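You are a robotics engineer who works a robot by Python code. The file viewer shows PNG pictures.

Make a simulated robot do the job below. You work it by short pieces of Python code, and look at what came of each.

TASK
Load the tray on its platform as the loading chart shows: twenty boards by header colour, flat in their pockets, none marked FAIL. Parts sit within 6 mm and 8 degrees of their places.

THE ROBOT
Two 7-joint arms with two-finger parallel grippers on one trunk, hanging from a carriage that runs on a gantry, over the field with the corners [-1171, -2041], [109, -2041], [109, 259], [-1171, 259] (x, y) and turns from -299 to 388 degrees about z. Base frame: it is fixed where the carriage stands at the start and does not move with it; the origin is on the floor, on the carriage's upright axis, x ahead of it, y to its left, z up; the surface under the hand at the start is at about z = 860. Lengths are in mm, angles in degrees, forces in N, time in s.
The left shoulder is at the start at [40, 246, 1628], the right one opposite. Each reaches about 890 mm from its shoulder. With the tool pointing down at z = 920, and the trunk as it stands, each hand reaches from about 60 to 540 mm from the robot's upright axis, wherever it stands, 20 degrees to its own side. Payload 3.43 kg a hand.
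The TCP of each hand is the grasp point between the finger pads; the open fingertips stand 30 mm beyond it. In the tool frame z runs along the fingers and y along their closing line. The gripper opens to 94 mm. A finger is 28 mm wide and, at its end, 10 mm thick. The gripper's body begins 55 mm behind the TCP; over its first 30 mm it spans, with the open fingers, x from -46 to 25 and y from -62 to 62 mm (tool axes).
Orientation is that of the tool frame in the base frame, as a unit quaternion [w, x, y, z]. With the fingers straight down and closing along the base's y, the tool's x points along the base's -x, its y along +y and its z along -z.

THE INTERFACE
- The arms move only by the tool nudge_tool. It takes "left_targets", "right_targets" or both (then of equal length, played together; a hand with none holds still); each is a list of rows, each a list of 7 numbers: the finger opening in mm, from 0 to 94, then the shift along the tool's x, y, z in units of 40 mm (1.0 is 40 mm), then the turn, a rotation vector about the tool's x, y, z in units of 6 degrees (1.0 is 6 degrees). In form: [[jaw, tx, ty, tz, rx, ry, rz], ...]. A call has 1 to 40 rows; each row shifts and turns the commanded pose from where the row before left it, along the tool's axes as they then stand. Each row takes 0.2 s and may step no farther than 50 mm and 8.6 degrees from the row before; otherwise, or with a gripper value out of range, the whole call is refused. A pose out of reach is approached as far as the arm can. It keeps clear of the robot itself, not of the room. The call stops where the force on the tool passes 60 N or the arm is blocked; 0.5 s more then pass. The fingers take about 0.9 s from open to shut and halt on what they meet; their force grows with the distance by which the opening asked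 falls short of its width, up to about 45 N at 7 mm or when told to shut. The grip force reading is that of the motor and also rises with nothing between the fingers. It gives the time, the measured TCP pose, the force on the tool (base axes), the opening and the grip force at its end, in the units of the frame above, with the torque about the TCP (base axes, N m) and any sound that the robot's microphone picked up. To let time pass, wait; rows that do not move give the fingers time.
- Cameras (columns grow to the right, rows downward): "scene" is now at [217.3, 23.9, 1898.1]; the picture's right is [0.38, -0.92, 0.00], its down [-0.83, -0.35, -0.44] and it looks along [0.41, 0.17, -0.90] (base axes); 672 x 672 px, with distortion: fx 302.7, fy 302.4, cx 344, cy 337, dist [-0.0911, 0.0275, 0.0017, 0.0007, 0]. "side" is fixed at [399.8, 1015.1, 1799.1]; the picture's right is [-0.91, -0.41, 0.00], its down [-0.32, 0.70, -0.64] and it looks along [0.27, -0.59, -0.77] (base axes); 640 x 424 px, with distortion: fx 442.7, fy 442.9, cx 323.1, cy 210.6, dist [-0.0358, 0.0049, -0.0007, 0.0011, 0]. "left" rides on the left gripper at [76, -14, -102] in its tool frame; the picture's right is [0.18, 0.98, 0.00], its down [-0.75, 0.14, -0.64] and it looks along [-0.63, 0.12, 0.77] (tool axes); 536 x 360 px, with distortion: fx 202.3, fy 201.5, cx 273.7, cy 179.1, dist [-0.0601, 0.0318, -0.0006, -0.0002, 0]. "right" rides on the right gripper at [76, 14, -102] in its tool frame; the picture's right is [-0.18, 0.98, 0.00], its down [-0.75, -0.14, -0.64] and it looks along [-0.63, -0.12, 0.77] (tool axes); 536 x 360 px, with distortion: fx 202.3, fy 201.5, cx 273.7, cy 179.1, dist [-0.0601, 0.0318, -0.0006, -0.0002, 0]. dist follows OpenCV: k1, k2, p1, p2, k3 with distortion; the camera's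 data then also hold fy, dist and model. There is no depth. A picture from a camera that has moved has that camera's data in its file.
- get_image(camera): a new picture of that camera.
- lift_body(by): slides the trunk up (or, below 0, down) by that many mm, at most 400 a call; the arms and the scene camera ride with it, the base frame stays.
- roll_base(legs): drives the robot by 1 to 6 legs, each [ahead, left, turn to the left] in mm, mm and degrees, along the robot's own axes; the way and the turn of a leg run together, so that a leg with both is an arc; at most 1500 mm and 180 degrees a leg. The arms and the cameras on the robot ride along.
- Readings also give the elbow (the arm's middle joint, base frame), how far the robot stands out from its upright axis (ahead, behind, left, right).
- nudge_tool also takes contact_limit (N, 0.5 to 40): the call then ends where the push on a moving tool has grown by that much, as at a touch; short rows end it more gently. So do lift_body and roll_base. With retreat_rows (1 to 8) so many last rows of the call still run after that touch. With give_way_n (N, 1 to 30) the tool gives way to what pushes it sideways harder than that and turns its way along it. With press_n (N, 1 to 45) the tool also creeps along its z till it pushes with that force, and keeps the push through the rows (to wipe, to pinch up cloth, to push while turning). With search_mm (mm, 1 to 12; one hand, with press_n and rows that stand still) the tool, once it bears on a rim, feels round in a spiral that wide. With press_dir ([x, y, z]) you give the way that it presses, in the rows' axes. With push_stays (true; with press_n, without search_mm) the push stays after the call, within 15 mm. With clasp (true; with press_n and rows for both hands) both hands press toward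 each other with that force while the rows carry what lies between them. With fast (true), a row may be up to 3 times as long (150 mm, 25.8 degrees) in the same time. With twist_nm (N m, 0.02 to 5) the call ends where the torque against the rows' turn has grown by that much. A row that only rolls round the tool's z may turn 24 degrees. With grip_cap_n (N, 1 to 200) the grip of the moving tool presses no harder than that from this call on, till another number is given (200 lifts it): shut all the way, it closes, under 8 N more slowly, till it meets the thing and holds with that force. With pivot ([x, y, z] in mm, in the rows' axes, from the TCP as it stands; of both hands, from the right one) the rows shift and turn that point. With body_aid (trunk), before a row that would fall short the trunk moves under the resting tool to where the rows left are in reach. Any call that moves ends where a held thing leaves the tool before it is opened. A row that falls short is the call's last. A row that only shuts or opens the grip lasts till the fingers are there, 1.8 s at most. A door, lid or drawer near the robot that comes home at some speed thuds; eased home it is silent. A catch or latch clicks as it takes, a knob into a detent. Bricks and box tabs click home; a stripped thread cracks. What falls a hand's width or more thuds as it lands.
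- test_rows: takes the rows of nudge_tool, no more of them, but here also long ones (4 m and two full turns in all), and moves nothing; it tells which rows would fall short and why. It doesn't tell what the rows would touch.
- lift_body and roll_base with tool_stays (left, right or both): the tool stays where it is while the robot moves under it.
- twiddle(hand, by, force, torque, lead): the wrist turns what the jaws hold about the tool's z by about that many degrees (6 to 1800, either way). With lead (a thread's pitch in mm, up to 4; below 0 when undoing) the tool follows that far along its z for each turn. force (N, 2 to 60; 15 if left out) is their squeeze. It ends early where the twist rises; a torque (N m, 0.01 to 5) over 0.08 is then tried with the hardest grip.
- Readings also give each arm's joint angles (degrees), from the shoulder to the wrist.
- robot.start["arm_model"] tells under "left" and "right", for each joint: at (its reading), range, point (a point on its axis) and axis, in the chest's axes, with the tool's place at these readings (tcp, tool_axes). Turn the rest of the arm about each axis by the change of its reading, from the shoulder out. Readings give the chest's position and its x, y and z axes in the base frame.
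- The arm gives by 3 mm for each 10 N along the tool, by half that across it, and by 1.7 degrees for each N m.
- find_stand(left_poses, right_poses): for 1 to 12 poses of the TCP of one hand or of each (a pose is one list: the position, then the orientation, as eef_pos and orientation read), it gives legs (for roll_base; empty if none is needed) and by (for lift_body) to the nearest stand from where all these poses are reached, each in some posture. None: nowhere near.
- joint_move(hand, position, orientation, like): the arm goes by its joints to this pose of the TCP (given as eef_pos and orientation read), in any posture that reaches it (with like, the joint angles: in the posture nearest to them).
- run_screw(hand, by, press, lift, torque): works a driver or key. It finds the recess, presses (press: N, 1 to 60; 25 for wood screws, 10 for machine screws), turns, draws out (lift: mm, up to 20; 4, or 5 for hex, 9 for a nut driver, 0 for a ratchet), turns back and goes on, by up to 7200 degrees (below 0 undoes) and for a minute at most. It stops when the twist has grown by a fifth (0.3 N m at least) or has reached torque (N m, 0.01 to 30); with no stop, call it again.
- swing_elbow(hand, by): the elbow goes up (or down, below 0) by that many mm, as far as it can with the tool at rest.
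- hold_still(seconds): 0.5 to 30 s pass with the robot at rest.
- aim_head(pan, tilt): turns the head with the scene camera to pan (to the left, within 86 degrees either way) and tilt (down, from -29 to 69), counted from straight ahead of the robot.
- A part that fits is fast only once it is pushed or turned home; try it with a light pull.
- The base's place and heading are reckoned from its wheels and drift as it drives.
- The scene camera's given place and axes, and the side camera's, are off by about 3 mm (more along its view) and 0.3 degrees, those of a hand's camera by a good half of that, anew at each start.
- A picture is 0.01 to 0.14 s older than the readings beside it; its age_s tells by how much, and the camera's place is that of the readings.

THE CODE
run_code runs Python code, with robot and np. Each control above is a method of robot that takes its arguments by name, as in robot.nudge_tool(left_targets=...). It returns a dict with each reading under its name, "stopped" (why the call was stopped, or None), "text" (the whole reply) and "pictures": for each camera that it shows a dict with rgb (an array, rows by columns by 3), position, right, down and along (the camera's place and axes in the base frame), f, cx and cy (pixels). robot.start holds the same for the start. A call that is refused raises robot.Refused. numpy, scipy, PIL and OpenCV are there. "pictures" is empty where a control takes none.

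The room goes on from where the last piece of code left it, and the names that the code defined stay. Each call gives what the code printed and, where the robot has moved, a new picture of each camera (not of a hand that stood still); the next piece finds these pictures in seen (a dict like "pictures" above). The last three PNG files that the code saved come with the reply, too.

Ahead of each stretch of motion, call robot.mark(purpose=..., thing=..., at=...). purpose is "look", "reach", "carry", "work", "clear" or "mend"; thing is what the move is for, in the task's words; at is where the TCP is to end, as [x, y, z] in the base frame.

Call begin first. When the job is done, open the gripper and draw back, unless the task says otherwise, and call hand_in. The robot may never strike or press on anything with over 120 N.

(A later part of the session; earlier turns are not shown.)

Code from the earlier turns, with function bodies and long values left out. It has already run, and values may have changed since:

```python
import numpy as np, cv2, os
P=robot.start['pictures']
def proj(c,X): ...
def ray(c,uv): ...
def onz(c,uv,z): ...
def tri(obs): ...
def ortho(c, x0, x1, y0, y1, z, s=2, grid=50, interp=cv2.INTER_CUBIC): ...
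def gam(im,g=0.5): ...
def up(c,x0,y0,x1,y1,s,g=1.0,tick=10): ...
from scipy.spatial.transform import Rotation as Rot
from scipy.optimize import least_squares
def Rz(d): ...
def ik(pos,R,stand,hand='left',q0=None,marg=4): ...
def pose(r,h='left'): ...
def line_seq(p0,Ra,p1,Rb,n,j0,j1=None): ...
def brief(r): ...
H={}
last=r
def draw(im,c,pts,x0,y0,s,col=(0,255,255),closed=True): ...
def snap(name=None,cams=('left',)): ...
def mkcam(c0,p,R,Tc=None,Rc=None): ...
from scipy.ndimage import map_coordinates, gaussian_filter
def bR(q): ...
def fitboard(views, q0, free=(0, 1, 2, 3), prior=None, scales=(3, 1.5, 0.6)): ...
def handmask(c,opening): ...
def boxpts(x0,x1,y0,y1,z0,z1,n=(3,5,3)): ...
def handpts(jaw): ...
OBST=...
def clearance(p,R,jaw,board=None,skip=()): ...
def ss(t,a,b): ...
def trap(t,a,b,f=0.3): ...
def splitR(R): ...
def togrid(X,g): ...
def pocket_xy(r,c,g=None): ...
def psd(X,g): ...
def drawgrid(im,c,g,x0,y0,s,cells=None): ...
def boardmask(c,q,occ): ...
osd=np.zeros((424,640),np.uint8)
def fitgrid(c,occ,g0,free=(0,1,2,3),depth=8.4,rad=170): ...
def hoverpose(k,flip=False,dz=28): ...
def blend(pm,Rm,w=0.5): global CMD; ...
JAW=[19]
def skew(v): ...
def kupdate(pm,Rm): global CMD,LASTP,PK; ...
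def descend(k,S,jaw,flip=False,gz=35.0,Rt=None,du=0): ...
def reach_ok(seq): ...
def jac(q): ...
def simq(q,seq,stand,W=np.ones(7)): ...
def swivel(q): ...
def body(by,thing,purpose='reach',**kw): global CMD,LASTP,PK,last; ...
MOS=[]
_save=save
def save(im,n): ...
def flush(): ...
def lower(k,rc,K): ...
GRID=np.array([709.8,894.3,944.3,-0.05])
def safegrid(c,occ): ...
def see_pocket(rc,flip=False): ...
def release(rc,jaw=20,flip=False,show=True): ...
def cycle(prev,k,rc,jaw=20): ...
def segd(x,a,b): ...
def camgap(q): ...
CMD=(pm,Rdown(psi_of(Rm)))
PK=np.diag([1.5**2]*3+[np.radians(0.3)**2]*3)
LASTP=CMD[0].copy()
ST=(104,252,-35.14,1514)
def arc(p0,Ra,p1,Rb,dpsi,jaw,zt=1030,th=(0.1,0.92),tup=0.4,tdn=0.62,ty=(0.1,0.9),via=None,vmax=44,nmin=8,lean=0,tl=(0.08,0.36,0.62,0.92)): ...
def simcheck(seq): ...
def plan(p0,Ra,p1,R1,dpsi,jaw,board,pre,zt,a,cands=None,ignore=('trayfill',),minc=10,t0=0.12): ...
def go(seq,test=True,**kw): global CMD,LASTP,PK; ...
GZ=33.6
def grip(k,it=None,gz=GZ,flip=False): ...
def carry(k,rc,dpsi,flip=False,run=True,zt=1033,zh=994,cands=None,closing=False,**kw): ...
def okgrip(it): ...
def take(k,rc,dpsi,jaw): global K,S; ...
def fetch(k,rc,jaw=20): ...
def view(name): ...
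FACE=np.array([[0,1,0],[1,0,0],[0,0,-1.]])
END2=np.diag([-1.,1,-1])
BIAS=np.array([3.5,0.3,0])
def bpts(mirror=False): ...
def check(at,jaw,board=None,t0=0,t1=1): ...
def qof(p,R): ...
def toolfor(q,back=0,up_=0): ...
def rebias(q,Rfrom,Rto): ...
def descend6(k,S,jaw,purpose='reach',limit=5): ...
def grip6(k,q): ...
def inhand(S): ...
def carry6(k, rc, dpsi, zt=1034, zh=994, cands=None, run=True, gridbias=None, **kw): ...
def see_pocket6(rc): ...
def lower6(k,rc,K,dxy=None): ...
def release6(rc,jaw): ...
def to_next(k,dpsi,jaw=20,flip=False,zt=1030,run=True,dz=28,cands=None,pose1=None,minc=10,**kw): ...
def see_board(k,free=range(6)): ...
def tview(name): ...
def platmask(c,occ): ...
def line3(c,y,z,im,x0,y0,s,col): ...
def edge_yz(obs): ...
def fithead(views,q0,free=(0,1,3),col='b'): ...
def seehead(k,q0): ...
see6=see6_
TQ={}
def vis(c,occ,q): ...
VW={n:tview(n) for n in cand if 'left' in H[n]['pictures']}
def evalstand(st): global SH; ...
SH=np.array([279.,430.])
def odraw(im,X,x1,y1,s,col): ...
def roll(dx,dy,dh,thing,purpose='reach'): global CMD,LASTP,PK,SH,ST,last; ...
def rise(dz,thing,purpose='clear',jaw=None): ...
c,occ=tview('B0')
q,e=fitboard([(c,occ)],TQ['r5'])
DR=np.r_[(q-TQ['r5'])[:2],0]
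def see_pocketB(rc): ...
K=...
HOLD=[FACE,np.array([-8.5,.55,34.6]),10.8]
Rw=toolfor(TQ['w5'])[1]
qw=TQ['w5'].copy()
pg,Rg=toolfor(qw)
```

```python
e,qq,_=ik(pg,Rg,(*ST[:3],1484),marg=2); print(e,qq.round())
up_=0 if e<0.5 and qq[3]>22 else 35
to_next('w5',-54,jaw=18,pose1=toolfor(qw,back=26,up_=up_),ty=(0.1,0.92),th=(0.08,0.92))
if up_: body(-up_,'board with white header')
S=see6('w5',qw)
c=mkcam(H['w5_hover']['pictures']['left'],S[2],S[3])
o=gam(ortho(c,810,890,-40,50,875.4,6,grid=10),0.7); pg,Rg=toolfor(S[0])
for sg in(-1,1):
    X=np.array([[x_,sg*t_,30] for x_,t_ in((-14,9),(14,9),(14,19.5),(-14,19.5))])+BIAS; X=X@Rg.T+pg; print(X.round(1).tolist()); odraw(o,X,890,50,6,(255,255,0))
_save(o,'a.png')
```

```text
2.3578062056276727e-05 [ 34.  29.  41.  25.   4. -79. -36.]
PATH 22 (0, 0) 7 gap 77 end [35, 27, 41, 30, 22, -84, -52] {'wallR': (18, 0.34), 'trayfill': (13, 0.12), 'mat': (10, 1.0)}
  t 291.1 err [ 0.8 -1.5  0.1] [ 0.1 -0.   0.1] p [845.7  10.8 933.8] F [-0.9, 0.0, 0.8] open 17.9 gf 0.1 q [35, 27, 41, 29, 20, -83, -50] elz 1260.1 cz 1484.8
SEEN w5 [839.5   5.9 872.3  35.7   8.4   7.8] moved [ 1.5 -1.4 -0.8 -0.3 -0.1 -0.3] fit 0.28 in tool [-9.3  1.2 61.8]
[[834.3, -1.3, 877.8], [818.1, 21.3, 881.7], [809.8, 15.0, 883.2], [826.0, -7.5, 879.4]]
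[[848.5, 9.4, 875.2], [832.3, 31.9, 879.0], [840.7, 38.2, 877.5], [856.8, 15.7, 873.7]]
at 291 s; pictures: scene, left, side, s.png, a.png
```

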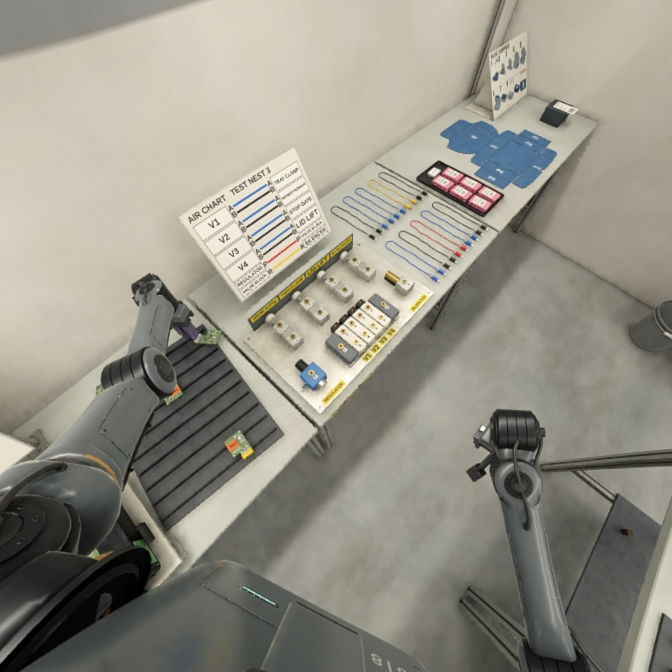

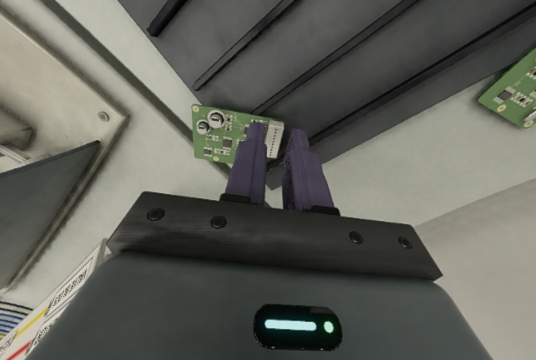

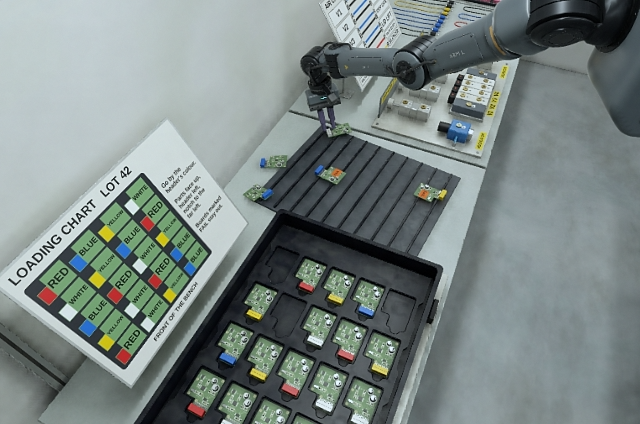

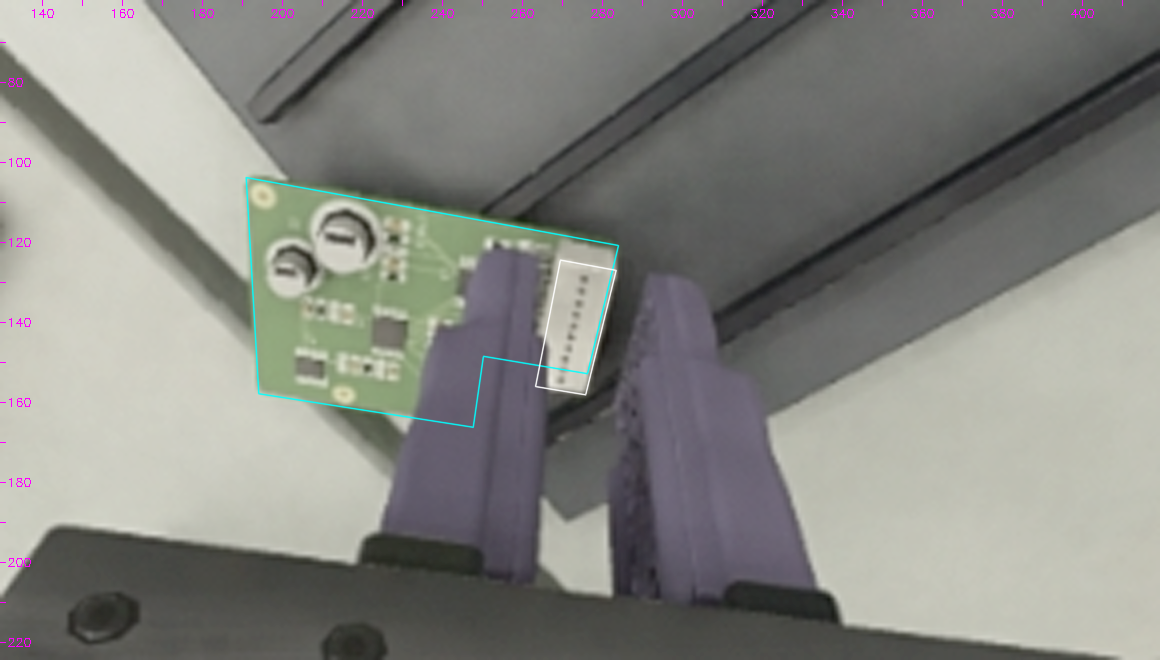

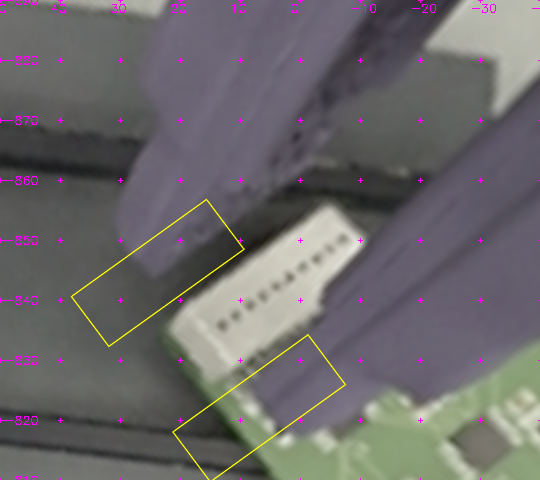

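```python
S2=descend6('w5',S,18,limit=4)
it=S2[3].T@(S2[0][:3]-S2[2]); assert np.abs(it-HOLD[1]).max()<2.6 and last['stopped'] is None
S3=grip6('w5',S2[0])
HOLD[1]=S3[3].T@(S3[0][:3]-S3[2]); assert HOLD[1][2]<36.5
carry6('w5',(1,4),54,tup=0.3,th=(0.1,0.95),ty=(0.1,0.85))
K=see_pocket6((1,4))
```

```text
t 293.1 err [ 0.4 -1.   0.8] [-0.1 -0.1  0.1] p [841.2  11.  907.8] F [-0.6, 0.8, 0.2] open 17.9 gf 0.0 q [37, 29, 42, 20, 16, -76, -47] elz 1274.3 cz 1484.8
SEEN w5_dn [840.3   5.5 872.5  35.7   8.3   7.8] moved [ 0.8 -0.4  0.3 -0.  -0.1 -0. ] fit 0.33 in tool [-9.1  0.5 34.8]
  t 294.1 err [ 0.3 -0.8  0.5] [-0.1 -0.   0.1] p [841.2  11.1 907.7] F [-0.6, 0.0, -0.8] open 10.9 gf 34.1 q [37, 29, 42, 20, 15, -76, -47] elz 1274.3 cz 1484.8
SEEN w5_gr [840.4   5.2 872.8  35.8   8.    7.7] moved [ 0.  -0.3  0.2  0.1 -0.3 -0.1] fit 0.34 in tool [-9.3  0.3 34.4]
rel rot [-0.4  0.1  0. ]
PATH 21 (0, 0) 7 gap 76 end [-10, 17, 105, 77, 41, -98, -76] {'wallR': (14, 0.76), 'wallF': (17, 0.81), 'trayfill': (6, 1.0), 'mat': (23, 0.12), 'pneu': (23, 0.12)}
  t 298.7 err [-0.8  0.4  0.6] [ 0.1 -0.1  0. ] p [699.5 576.3 995.4] F [-0.1, -0.6, -0.4] open 10.9 gf 34.2 q [-10, 18, 105, 76, 46, -98, -80] elz 1178.3 cz 1484.4
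HELD [709.  577.  961.2  90.   -0.1  -0.1] [709.2 577.  960.9  90.    0.1  -0.2] in tool [-9.3  0.3 34.7] fit 0.42 0.42 | prior [709.8 894.3 944.3  -0. ] grid [710.6 895.4 944.3  -0. ] 0.72 24844 | off [-1.4 -0.3]
at 299 s; pictures: scene, left, side, s.png
```

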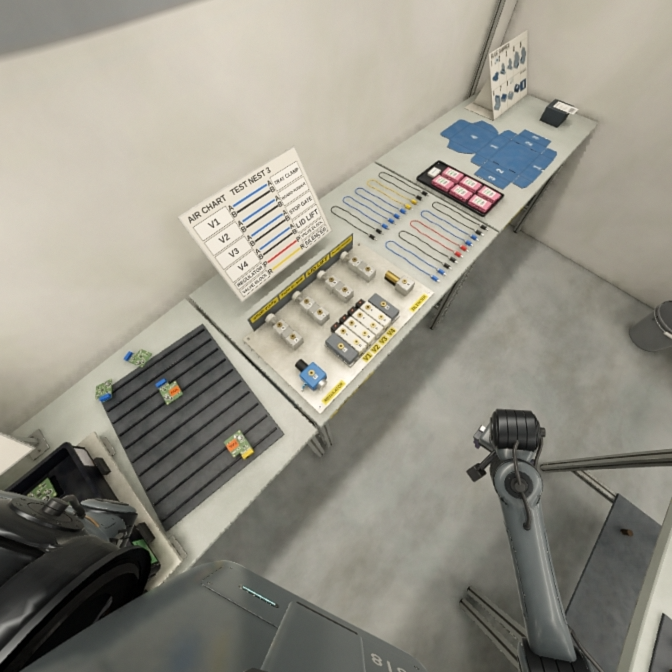

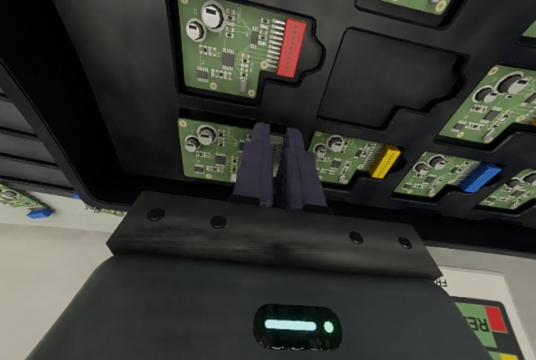

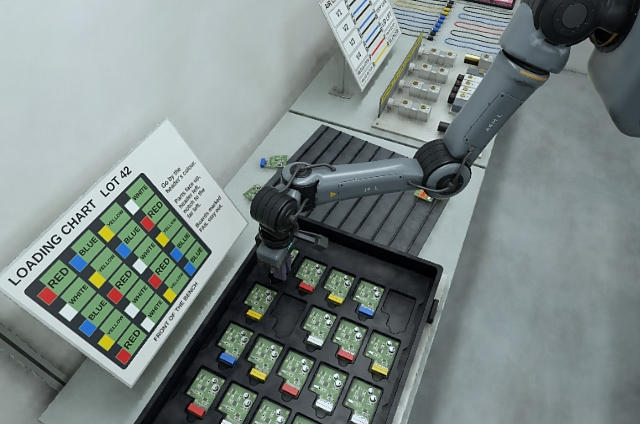

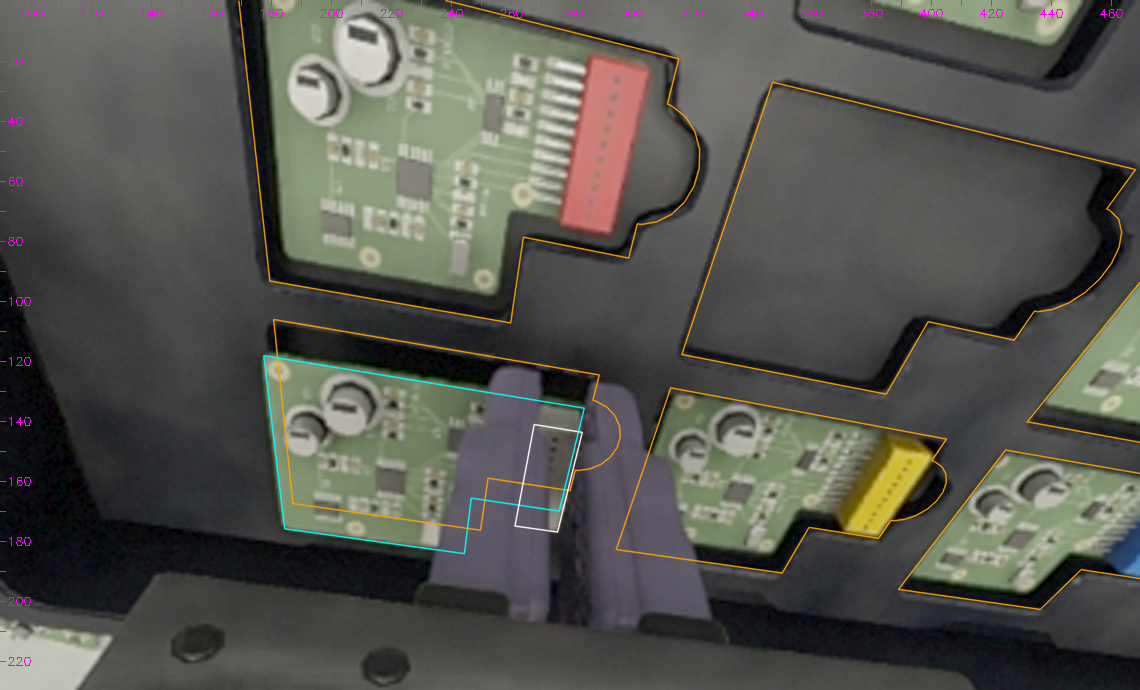

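```python
lower6('w5',(1,4),K); release6((1,4),20)
HOLD=[FACE,np.array([2.2,.55,33.8]),10.8]
q,e=fitboard([tview('w5_hover'),VW['y3_hover'],(P['side'],osd)],TQ['b4'],free=range(6)); print(q.round(1),e)
Rw=toolfor(TQ['b4'])[1]; qb=TQ['b4'].copy(); qb[:3]+=Rw@BIAS
pg,Rg=toolfor(qb); print(pg,{k:round(v) for k,v in clearance(pg,Rg,20).items() if v<60})
for z in(1390,1370,1355): print(z,ik(pg,Rg,(*ST[:3],z),marg=2)[:2])
to_next('b4',-67,jaw=20,pose1=toolfor(qb,back=28,up_=115),ty=(0.1,0.98),th=(0.1,0.98),zt=1035,run=False,minc=1)
```

```text
d [  0.2   0.2 -21.4] -0.0
  t 300.1 err [ 1.5  1.2 -0.4] [ 0.1 -0.1  0. ] p [701.9 577.3 973.2] F [0.1, -0.6, 2.3] open 10.9 gf 34.1 q [-8, 19, 107, 72, 44, -94, -80] elz 1176.8 cz 1484.5
  t 300.9 err [ 1.3  1.4 -0.3] [0.1 0.  0.2] p [702.  577.7 973.2] F [-0.6, 0.3, 3.7] open 19.9 gf 0.1 q [-8, 19, 107, 72, 45, -94, -80] elz 1179.8 cz 1484.4
RELEASED (1, 4) off [3.2 0.6] yaw -0.3 z 936.2 tilt [0.8 0.3] fit 0.48
[970.8 205.2 864.8  23.3   3.1   2.1] 0.6338820099964823
[965.89640931 209.92937665 898.25992285] {'mat': -22, 'wall': -6}
1390 (np.float64(0.0024363347271606937), array([ 30.7731765 ,  51.01869266,  52.66741221,  14.00017767,
         0.79439114, -75.74764125, -65.42300939]))
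1370 (np.float64(0.0021855197554190462), array([ 26.06367437,  46.06954664,  56.21208463,  28.20690023,
         3.70322901, -84.10802435, -68.05151228]))
1355 (np.float64(0.0037721558200475395), array([ 24.77029419,  44.7015417 ,  56.86639175,  33.59682362,
         4.28125365, -87.86270639, -68.49660677]))
   ((0, 0), 0, 'close', {'wallR': (25, 0.45), 'wallF': (24, 0.39), 'trayfill': (15, 0.12), 'wall': (-8, 0.97), 'chartlo': (5, 0.43), 'charthi': (-6, 0.45)})
   ((0, 0), 7, 'close', {'wallR': (23, 0.48), 'wallF': (23, 0.48), 'trayfill': (15, 0.12), 'wall': (-8, 0.97), 'chartlo': (7, 0.43), 'charthi': (-1, 0.45)})
   ((-60, 0), 0, 'close', {'wallR': (24, 0.49), 'wallF': (24, 0.48), 'trayfill': (15, 0.12), 'wall': (-8, 0.97), 'chartlo': (9, 0.46)})
   ((-60, 0), 7, 'close', {'wallR': (23, 0.48), 'wallF': (26, 0.54), 'trayfill': (15, 0.12), 'wall': (-8, 0.97), 'chartlo': (20, 0.46)})
   ((-110, 0), 0, 'close', {'wallR': (24, 0.49), 'trayfill': (15, 0.12), 'wall': (-8, 0.97)})
   ((-110, 0), 7, 'close', {'wallR': (23, 0.48), 'trayfill': (15, 0.12), 'wall': (-8, 0.97)})
   ((0, 0), 12, 'close', {'wallR': (21, 0.45), 'wallF': (21, 0.43), 'trayfill': (14, 0.12), 'wall': (-8, 0.97), 'chartlo': (7, 0.43), 'charthi': (8, 0.45)})
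   ((50, 0), 7, 'close', {'wallF': (23, 0.39), 'trayfill': (15, 0.12), 'wall': (-8, 0.93), 'chartlo': (-16, 0.4), 'charthi': (-22, 0.42)})
   ((50, 0), 12, 'close', {'wallF': (21, 0.37), 'trayfill': (14, 0.12), 'wall': (-8, 0.93), 'chartlo': (-15, 0.4), 'charthi': (-19, 0.42)})
   ((100, 0), 0, 'close', {'wallF': (25, 0.33), 'trayfill': (15, 0.12), 'wall': (-22, 0.73), 'chartlo': (-35, 0.37), 'charthi': (-49, 0.39)})
   ((-110, 0), 12, 'close', {'wallR': (21, 0.45), 'trayfill': (14, 0.12), 'wall': (-8, 0.97)})
   ((0, 0), 17, 'close', {'wallR': (20, 0.46), 'wallF': (20, 0.46), 'trayfill': (14, 0.12), 'wall': (-8, 0.97), 'chartlo': (6, 0.43), 'charthi': (16, 0.45)})
Traceback (most recent call last):
  File "code78", line 8, in <module>
    to_next('b4',-67,jaw=20,pose1=toolfor(qb,back=28,up_=115),ty=(0.1,0.98),th=(0.1,0.98),zt=1035,run=False,minc=1)
    ~~~~~~~^^^^^^^^^^^^^^^^^^^^^^^^^^^^^^^^^^^^^^^^^^^^^^^^^^^^^^^^^^^^^^^^^^^^^^^^^^^^^^^^^^^^^^^^^^^^^^^^^^^^^^^^
  File "code59", line 5, in to_next
    seq=plan(*CMD,p1,R1,dpsi,jaw,None,[],zt,a,cands,minc=minc)
  File "code49", line 39, in plan
    raise RuntimeError('no path')
RuntimeError: no path
at 301 s; pictures: scene, left, side, s.png
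```

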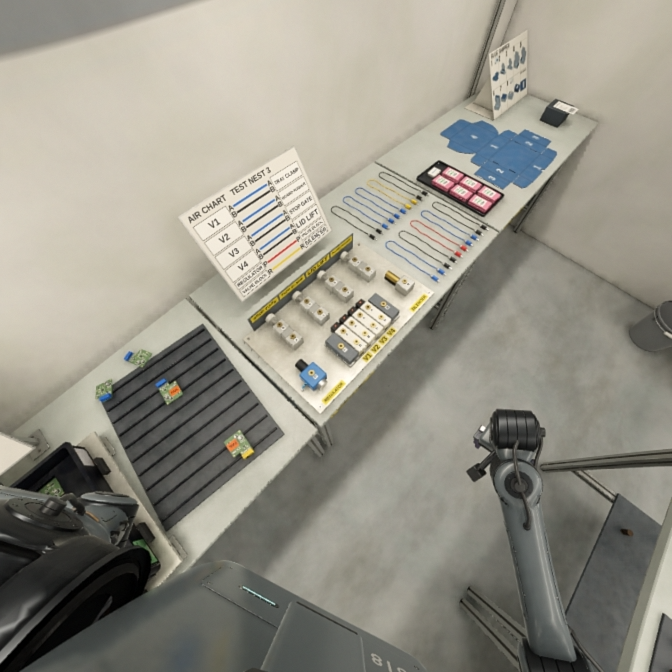

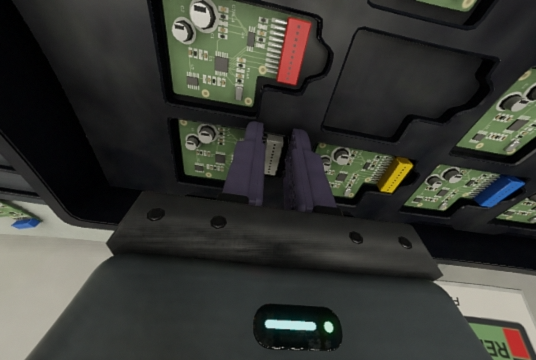

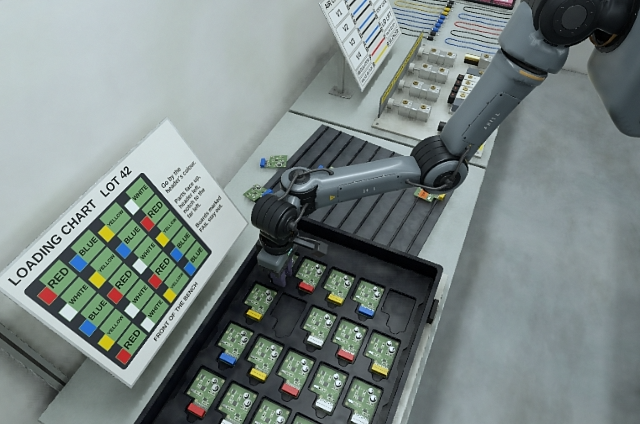

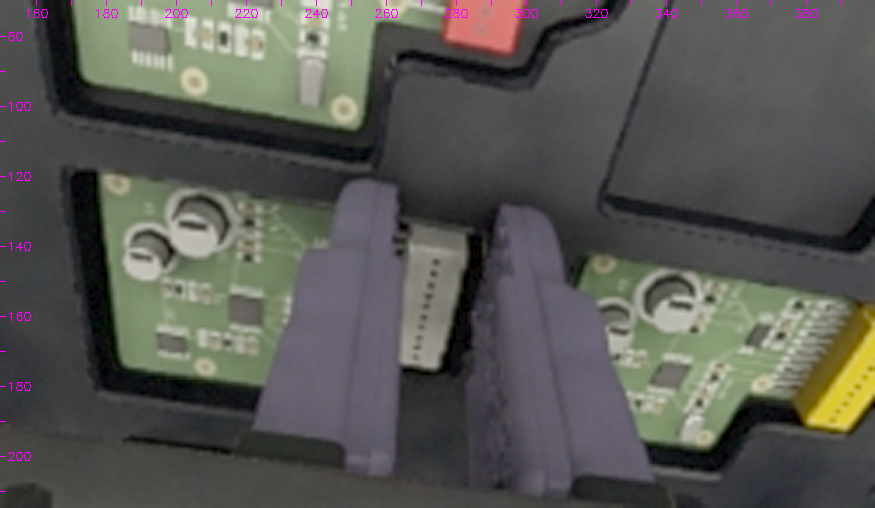

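```python
def drawbox(im,c,p,R,b,x0,y0,s,col):
    for z in b[4:]: draw(im,c,np.array([[b[0],b[2],z],[b[1],b[2],z],[b[1],b[3],z],[b[0],b[3],z]])@R.T+p,x0,y0,s,col)
ims=[]
for c,(p,R) in((P['side'],pose(robot.start)),(H['stand_hi']['pictures']['side'],pose(H['stand_hi'])),(seen['side'],pose(last))):
    uv=proj(c,(p+[0,0,70])[None])[0].astype(int); x0,y0=uv[0]-45,uv[1]-50
    im=up(c,x0,y0,x0+90,y0+100,4.6,0.55); drawbox(im,c,p,R,(-46,25,-62,62,-55,-85),x0,y0,4.6,(255,255,0)); ims.append(im)
_save(np.hstack(ims),'a.png')
TQ['b4']=np.array([967,207.5,864.8,23,3.5,2.2])
TILT=15
Rbt=Rot.from_euler('y',TILT,degrees=True).as_matrix()@END2
if (bR(TQ['b4'])@Rbt.T)[0,2]<0: Rbt=Rot.from_euler('y',-TILT,degrees=True).as_matrix()@END2
# the fingertips' low corner (tool x 14+3.5, z 30) stands 3.4 mm over the board at u=-7
pbt=np.array([17.5,0.5,30])-Rbt@[-7,0,3.4]
HOLD=[Rbt,pbt,30]; print(pbt,Rbt.round(2))
Rw=toolfor(TQ['b4'])[1]; qb=TQ['b4'].copy(); qb[:3]+=Rw@BIAS
pg,Rg=toolfor(qb); print(pg,Rg[:,2],{k:round(v) for k,v in clearance(pg,Rg,41).items() if v<60})
for z in(1484,1460,1440): print(z,ik(pg,Rg,(*ST[:3],z),marg=2)[:2])
```

```text
[11.61850397  0.5        35.09588113] [[-0.97  0.   -0.26]
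 [ 0.    1.    0.  ]
 [ 0.26  0.   -0.97]]
[968.50054306 206.41811054 900.77567045] [ 0.16882095  0.11252604 -0.97920242] {'mat': -21, 'wall': 19}
1484 (np.float64(8.200471424725514), array([ 24.17418213,  43.74327914,  46.03499438,  14.00000151,
        -0.02788207, -52.55137971,  33.89268558]))
1460 (np.float64(0.001426345523752911), array([ 23.20028439,  41.82093206,  49.59738419,  21.32883371,
         4.68076744, -59.17547955,  28.06947609]))
1440 (np.float64(2.4246312091760304e-05), array([ 19.33642169,  38.34252151,  51.97114233,  32.88039899,
         5.58135363, -66.14940805,  27.02400925]))
at 301 s; pictures: a.png
```

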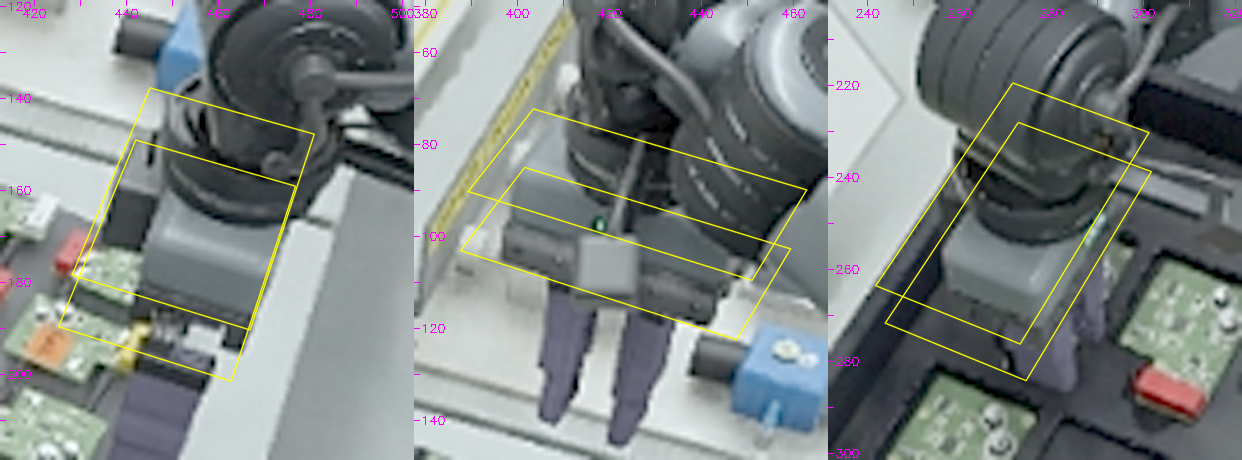

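```python
def paint(c,cols):
    g=gaussian_filter(c['rgb'].astype(float).mean(-1),1.0); out=[]
    for x_ in cols:
        d=np.diff(g[:175,x_]); i=int(np.argmax(d[3:-3]))+3
        if d[i]>4: out.append((x_,i+.5+0.5*(d[i-1]-d[i+1])/(d[i-1]-2*d[i]+d[i+1])))
    return out
A_=[];b_=[]
for c,cols in((P['scene'],range(260,600,30)),(H['stand_hi']['pictures']['scene'],range(120,560,40)),(H['drop']['pictures']['scene'],()),(H['stand_lo']['pictures']['scene'],range(20,200,20)),(seen['scene'],range(10,110,12))):
    for uv in paint(c,cols):
        d=ray(c,uv)[0]; p=c['position']; n=np.array([d[2],-d[0]]); n/=np.linalg.norm(n); A_.append(n); b_.append(n@p[[0,2]])
A_=np.array(A_);b_=np.array(b_); s=least_squares(lambda y:A_@y-b_,[1060,1500],loss='cauchy'); print(s.x,(A_@s.x-b_).round(1))
```

```text
[1062.55207312 1532.84197664] [-0.4 -0.4 -0.4 -0.6 -0.7 -0.6 -0.8 -0.7 -0.7 -0.7 -0.7 -0.7  0.6  0.6
  0.2  0.4  0.4  0.2  0.5  0.6  0.5  0.8  0.9  0.1 -0.2  0.2  0.5  0.
 -0.5 -0.3 -0.1 -1.9 -1.2  0.4  0.9  1.   0.7 -0.3  0.8 -1.7  1.3]
at 301 s; pictures: none, as the robot has not moved
```

```python
OBST['wall']=(1060,1200,-500,1500,0,2500)
def handpts(jaw):
    o=[]
    for sg in(-1,1):
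        y=jaw/2
        o+= [[x,sg*(y+t),z] for x in(-14,0,14) for t,z in((0,30),(10,30),(11,20),(11,10),(15,8),(16,-5),(17,-20),(19,-35),(21,-50))]
    return np.vstack([o,boxpts(-25,25,-58,58,-55,-115,(4,9,3)),boxpts(-46,-22,-45,45,-55,-115,(2,5,3)),boxpts(-45,45,-48,48,-115,-230,(4,4,4)),boxpts(60,98,-30,2,-88,-120)])
HOLD=[FACE,np.array([2.2,.55,33.8]),10.8]
Rw=toolfor(TQ['b4'])[1]; qb=TQ['b4'].copy(); qb[:3]+=Rw@BIAS
pg,Rg=toolfor(qb); print(pg,{k:round(v) for k,v in clearance(pg,Rg,20).items() if v<60},ik(pg,Rg,(*ST[:3],1364),marg=2)[:2])
to_next('b4',-67,jaw=20,pose1=toolfor(qb,back=26,up_=120),ty=(0.1,0.98),th=(0.1,0.98),zt=1035,cands=[((-90,0),0,0),((-110,0),0,0),((-110,0),7,0)])
body(-120,'board with blue header',contact_limit=8) if False else body(-120,'board with blue header')
S=see6('b4',qb)
```

```text
[968.66839413 208.21185024 898.57724427] {'mat': -21, 'wall': 13} (np.float64(5.714486691167581e-06), array([ 26.13198129,  46.00031182,  55.57991767,  29.30287925,
         3.60394155, -84.81625972, -67.35437168]))
PATH 21 (-90, 0) 0 gap 100 end [28, 45, 54, 34, 18, -89, -80] {'wallR': (24, 0.49), 'wallF': (28, 0.52), 'trayfill': (15, 0.12), 'wall': (11, 0.99)}
  t 305.5 err [-0.6  0.7 -1.4] [0.  0.3 0.1] p [ 969.9  208.6 1043.1] F [-0.3, 0.0, 0.6] open 19.9 gf 0.1 q [28, 46, 53, 32, 19, -89, -81] elz 1300.2 cz 1484.2
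t 307.5 stop None p [970.8 207.7 924. ] psi -66.88 zaxis [-0.073  0.01  -0.997] F [0.2, 0.3, -0.7] open 19.9 gf 0.0 q [28.5, 45.6, 53.1, 32.1, 19.1, -88.3, -81.0] el [632.0, 211.7, 1182.6] chest [100.8, 189.8, 1364.8]
SEEN b4 [970.3 208.  864.1  22.5   3.9   2.4] moved [ 4.4 -2.8 -0.8 -0.5  0.4  0.2] fit 0.28 in tool [-2.2  3.4 60.8]
at 307 s; pictures: scene, right, left, side, s.png
```

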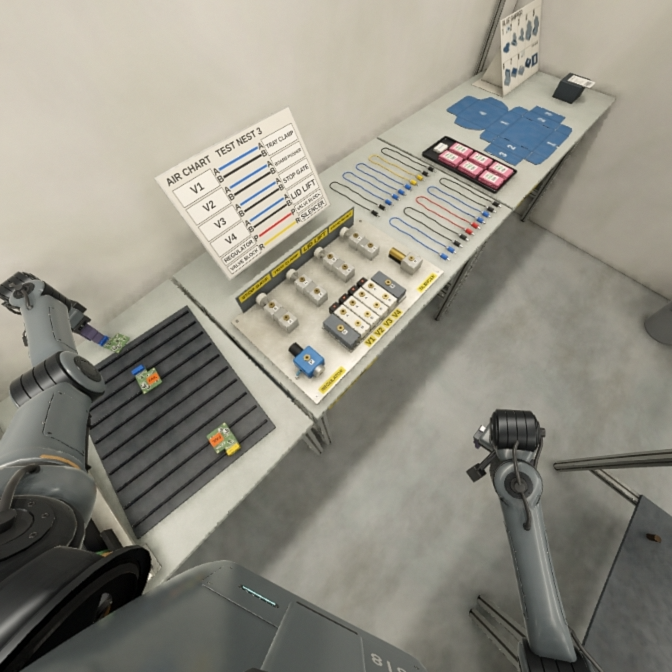

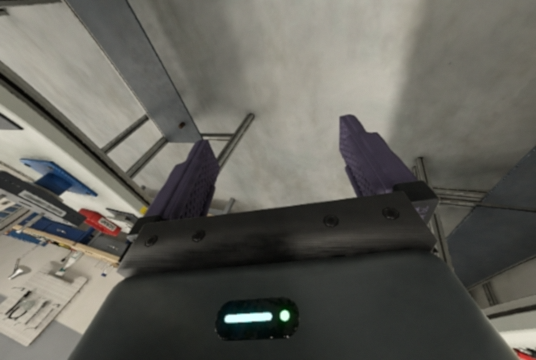

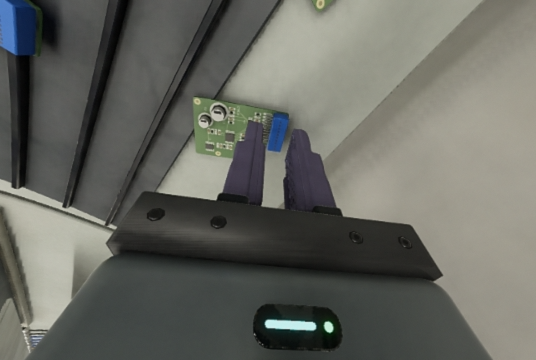

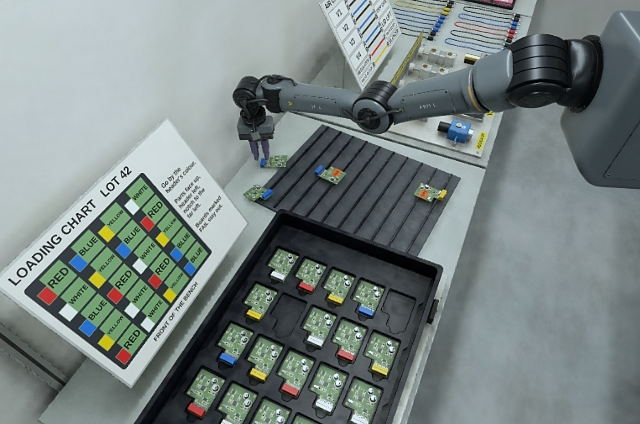

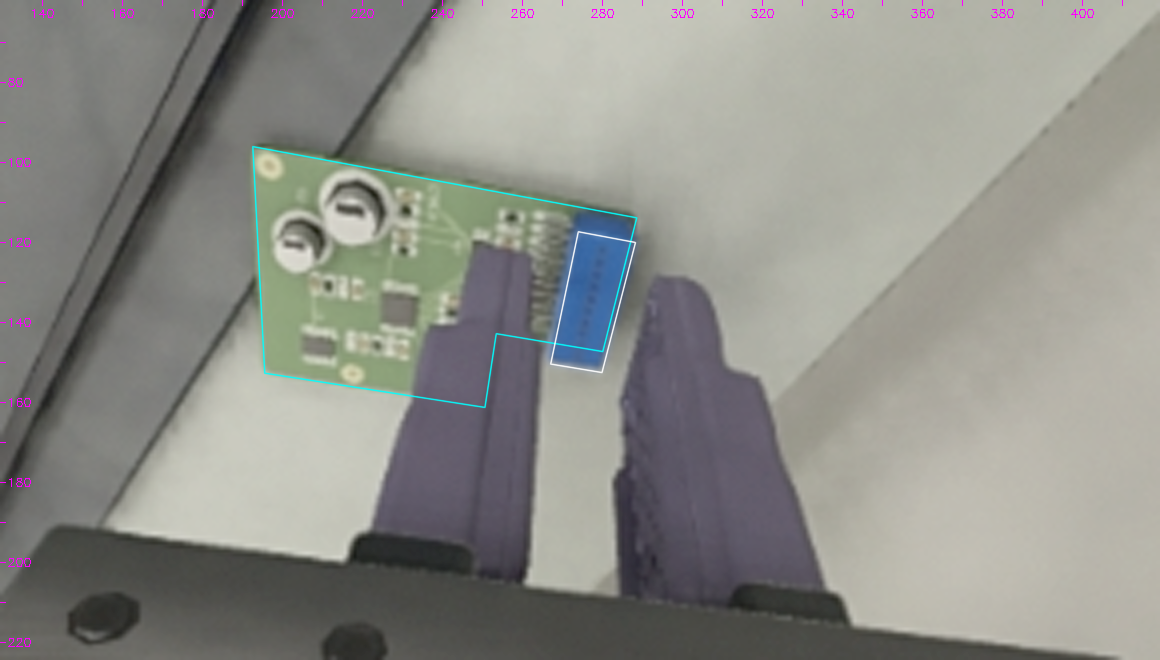

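```python
S2=descend6('b4',S,20,limit=4)
it=S2[3].T@(S2[0][:3]-S2[2]); assert np.abs(it-HOLD[1]).max()<2.6 and last['stopped'] is None
S3=grip6('b4',S2[0])
HOLD[1]=S3[3].T@(S3[0][:3]-S3[2]); assert HOLD[1][2]<36.3
body(105,'board with blue header, row 2 column 3','carry')
carry6('b4',(2,3),67,tup=0.3,th=(0.0,0.95),ty=(0.0,0.85),zt=1036,cands=[((-60,0),0,0),((-90,0),0,0),((-90,0),7,3),((-120,0),7,3)])
K=see_pocket6((2,3))
```

```text
t 309.2 err [-0.2 -0.1  0.7] [-0.  -0.3 -0. ] p [973.  205.2 897.6] F [0.5, 0.3, -0.4] open 19.9 gf 0.1 q [33, 50, 52, 18, 13, -80, -76] elz 1210.7 cz 1364.7
SEEN b4_dn [970.2 207.4 863.8  22.6   4.2   2. ] moved [-0.1 -0.7 -0.3  0.2  0.3 -0.3] fit 0.34 in tool [ 1.9  0.6 34.1]
  t 310.3 err [-0.1 -0.2  0.5] [-0.  -0.2 -0. ] p [973.1 205.1 897.7] F [-0.2, 0.3, 1.1] open 10.9 gf 29.8 q [33, 50, 52, 18, 13, -80, -76] elz 1210.7 cz 1364.7
SEEN b4_gr [970.1 207.  864.   22.6   4.1   2.2] moved [-0.1 -0.4  0.3 -0.1 -0.1  0.1] fit 0.34 in tool [ 1.7  0.3 34. ]
rel rot [ 0.5 -0.  -0. ]
t 312.2 stop None p [ 974.3  204.8 1001.1] psi -67.55 zaxis [-0.076  0.012 -0.997] F [0.0, 0.0, 0.0] open 10.9 gf 30.3 q [33.8, 50.2, 51.4, 17.2, 13.3, -79.2, -76.6] el [647.2, 209.7, 1312.5] chest [101.2, 189.5, 1468.6]
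PATH 23 (-90, 0) 7 gap 106 end [-18, 23, 121, 65, 48, -96, -96] {'wallR': (17, 0.54), 'wallF': (29, 0.43), 'trayfill': (6, 1.0)}
  t 317.0 err [-0.3 -1.3 -1.2] [-0.1 -0.1  0.1] p [641.2 680.6 993.2] F [0.6, -0.2, -0.1] open 10.9 gf 29.9 q [-18, 23, 121, 66, 42, -96, -91] elz 1185.0 cz 1469.0
HELD [640.8 680.8 957.4  90.5   0.1  -0.1] [640.2 681.  958.9  90.5  -0.3   0.9] in tool [ 1.7  0.  36.2] fit 0.46 0.46 | prior [709.8 894.3 944.3  -0. ] grid [710.9 893.5 944.3  -0. ] 0.87 22936 | off [-0.  -0.7]
at 317 s; pictures: scene, right, left, side, s.png
```

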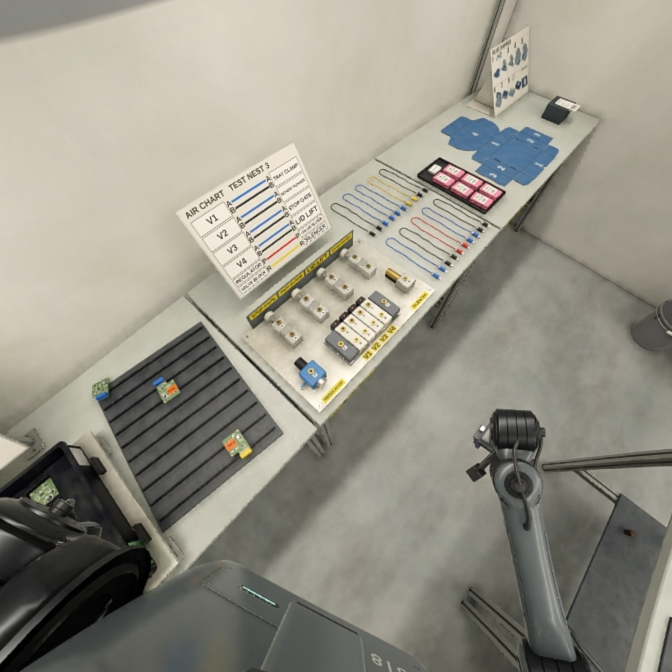

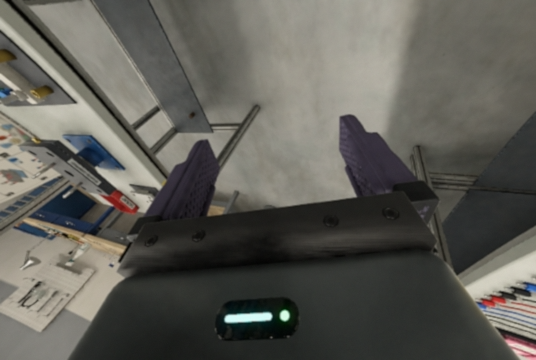

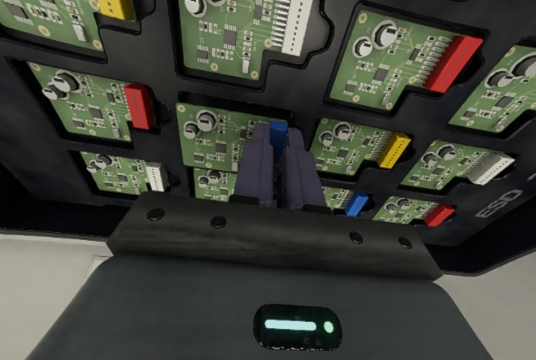

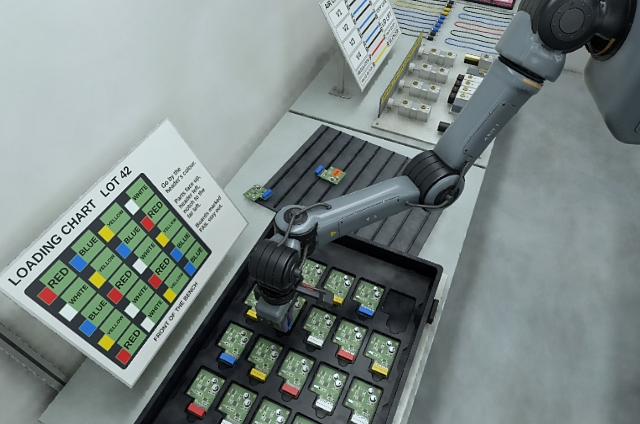

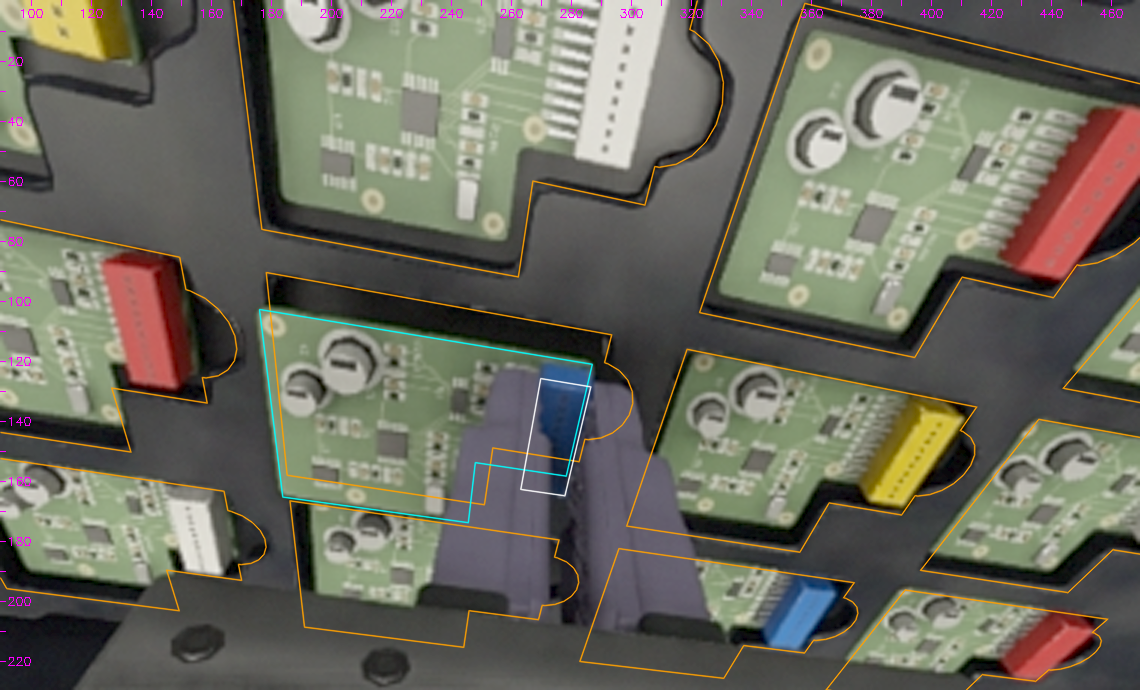

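```python
lower6('b4',(2,3),K); release6((2,3),20)
HOLD=[FACE,np.array([2.2,.55,33.4]),10.8]
q,e=fitboard([tview('w4_hover'),tview('B0'),VW['b2_hover']],TQ['b3'],free=range(6)); print(q.round(1),e)
Rw=toolfor(TQ['b3'])[1]; qb=TQ['b3'].copy(); qb[:3]+=Rw@BIAS
pg,Rg=toolfor(qb); print(pg,splitR(Rg),{k:round(v) for k,v in clearance(pg,Rg,20).items() if v<60})
for z in(1469,1450): print(z,ik(pg,Rg,(*ST[:3],z),marg=2)[:2])
to_next('b3',71,jaw=20,pose1=toolfor(qb,back=26),ty=(0.1,0.9),th=(0.08,0.85),tdn=0.7,run=False,cands=[((-40,-30),0,0),((-60,-50),0,0),((-60,-50),7,0),((-60,-50),12,0)])
```

```text
d [ -0.3   0.6 -19.3] -0.5
  t 318.9 err [0.1 1.  2. ] [ 0.1 -0.1  0.1] p [641.1 683.1 976.5] F [0.3, 0.3, -1.2] open 10.9 gf 30.1 q [-16, 24, 124, 62, 44, -92, -95] elz 1189.4 cz 1470.4
  t 319.6 err [0.1 0.7 1.4] [ 0.1 -0.1  0.1] p [641.1 683.1 976.5] F [0.7, 0.0, 0.0] open 20.2 gf 0.0 q [-16, 24, 124, 62, 44, -92, -95] elz 1189.4 cz 1470.4
RELEASED (2, 3) off [1.2 0.5] yaw -0.9 z 936.3 tilt [1.2 0.6] fit 0.58
[884.4 325.2 885.1 161.  -14.5   2.8] 0.5654046224745581
[893.50798617 321.4914759  914.08056587] (np.float64(71.1910922628256), array([-0.23596488,  0.04353566,  0.00516124])) {'mat': -10, 'wall': 54}
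1469 (np.float64(1.8976028987409564e-07), array([ 13.38307753,  48.54082268,  67.91042352,  16.03400001,
        -0.17925206, -79.17564734,  65.14956414]))
1450 (np.float64(0.0012779500176496792), array([ 11.39414194,  42.90321969,  69.35108928,  29.79781028,
         7.21566223, -87.16277177,  58.41891992]))
   ((-40, -30), 0, 'gap', 41, [41.0, 36.0, 24.0, 10.0, 13.0, -4.0, 77.0])
   ((-60, -50), 0, 'gap', 39, [39.0, 32.0, 24.0, 10.0, 15.0, -6.0, 77.0])
   ((-60, -50), 7, 'gap', 48, [40.0, 29.0, 24.0, 10.0, 11.0, 0.0, 77.0])
   ((-60, -50), 12, 'gap', 54, [41.0, 27.0, 24.0, 10.0, 7.0, 5.0, 77.0])
Traceback (most recent call last):
  File "code83", line 8, in <module>
    to_next('b3',71,jaw=20,pose1=toolfor(qb,back=26),ty=(0.1,0.9),th=(0.08,0.85),tdn=0.7,run=False,cands=[((-40,-30),0,0),((-60,-50),0,0),((-60,-50),7,0),((-60,-50),12,0)])
    ~~~~~~~^^^^^^^^^^^^^^^^^^^^^^^^^^^^^^^^^^^^^^^^^^^^^^^^^^^^^^^^^^^^^^^^^^^^^^^^^^^^^^^^^^^^^^^^^^^^^^^^^^^^^^^^^^^^^^^^^^^^^^^^^^^^^^^^^^^^^^^^^^^^^^^^^^^^^^^^^^^^^^^^^
  File "code59", line 5, in to_next
    seq=plan(*CMD,p1,R1,dpsi,jaw,None,[],zt,a,cands,minc=minc)
  File "code49", line 39, in plan
    raise RuntimeError('no path')
RuntimeError: no path
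at 320 s; pictures: scene, left, side, s.png
```

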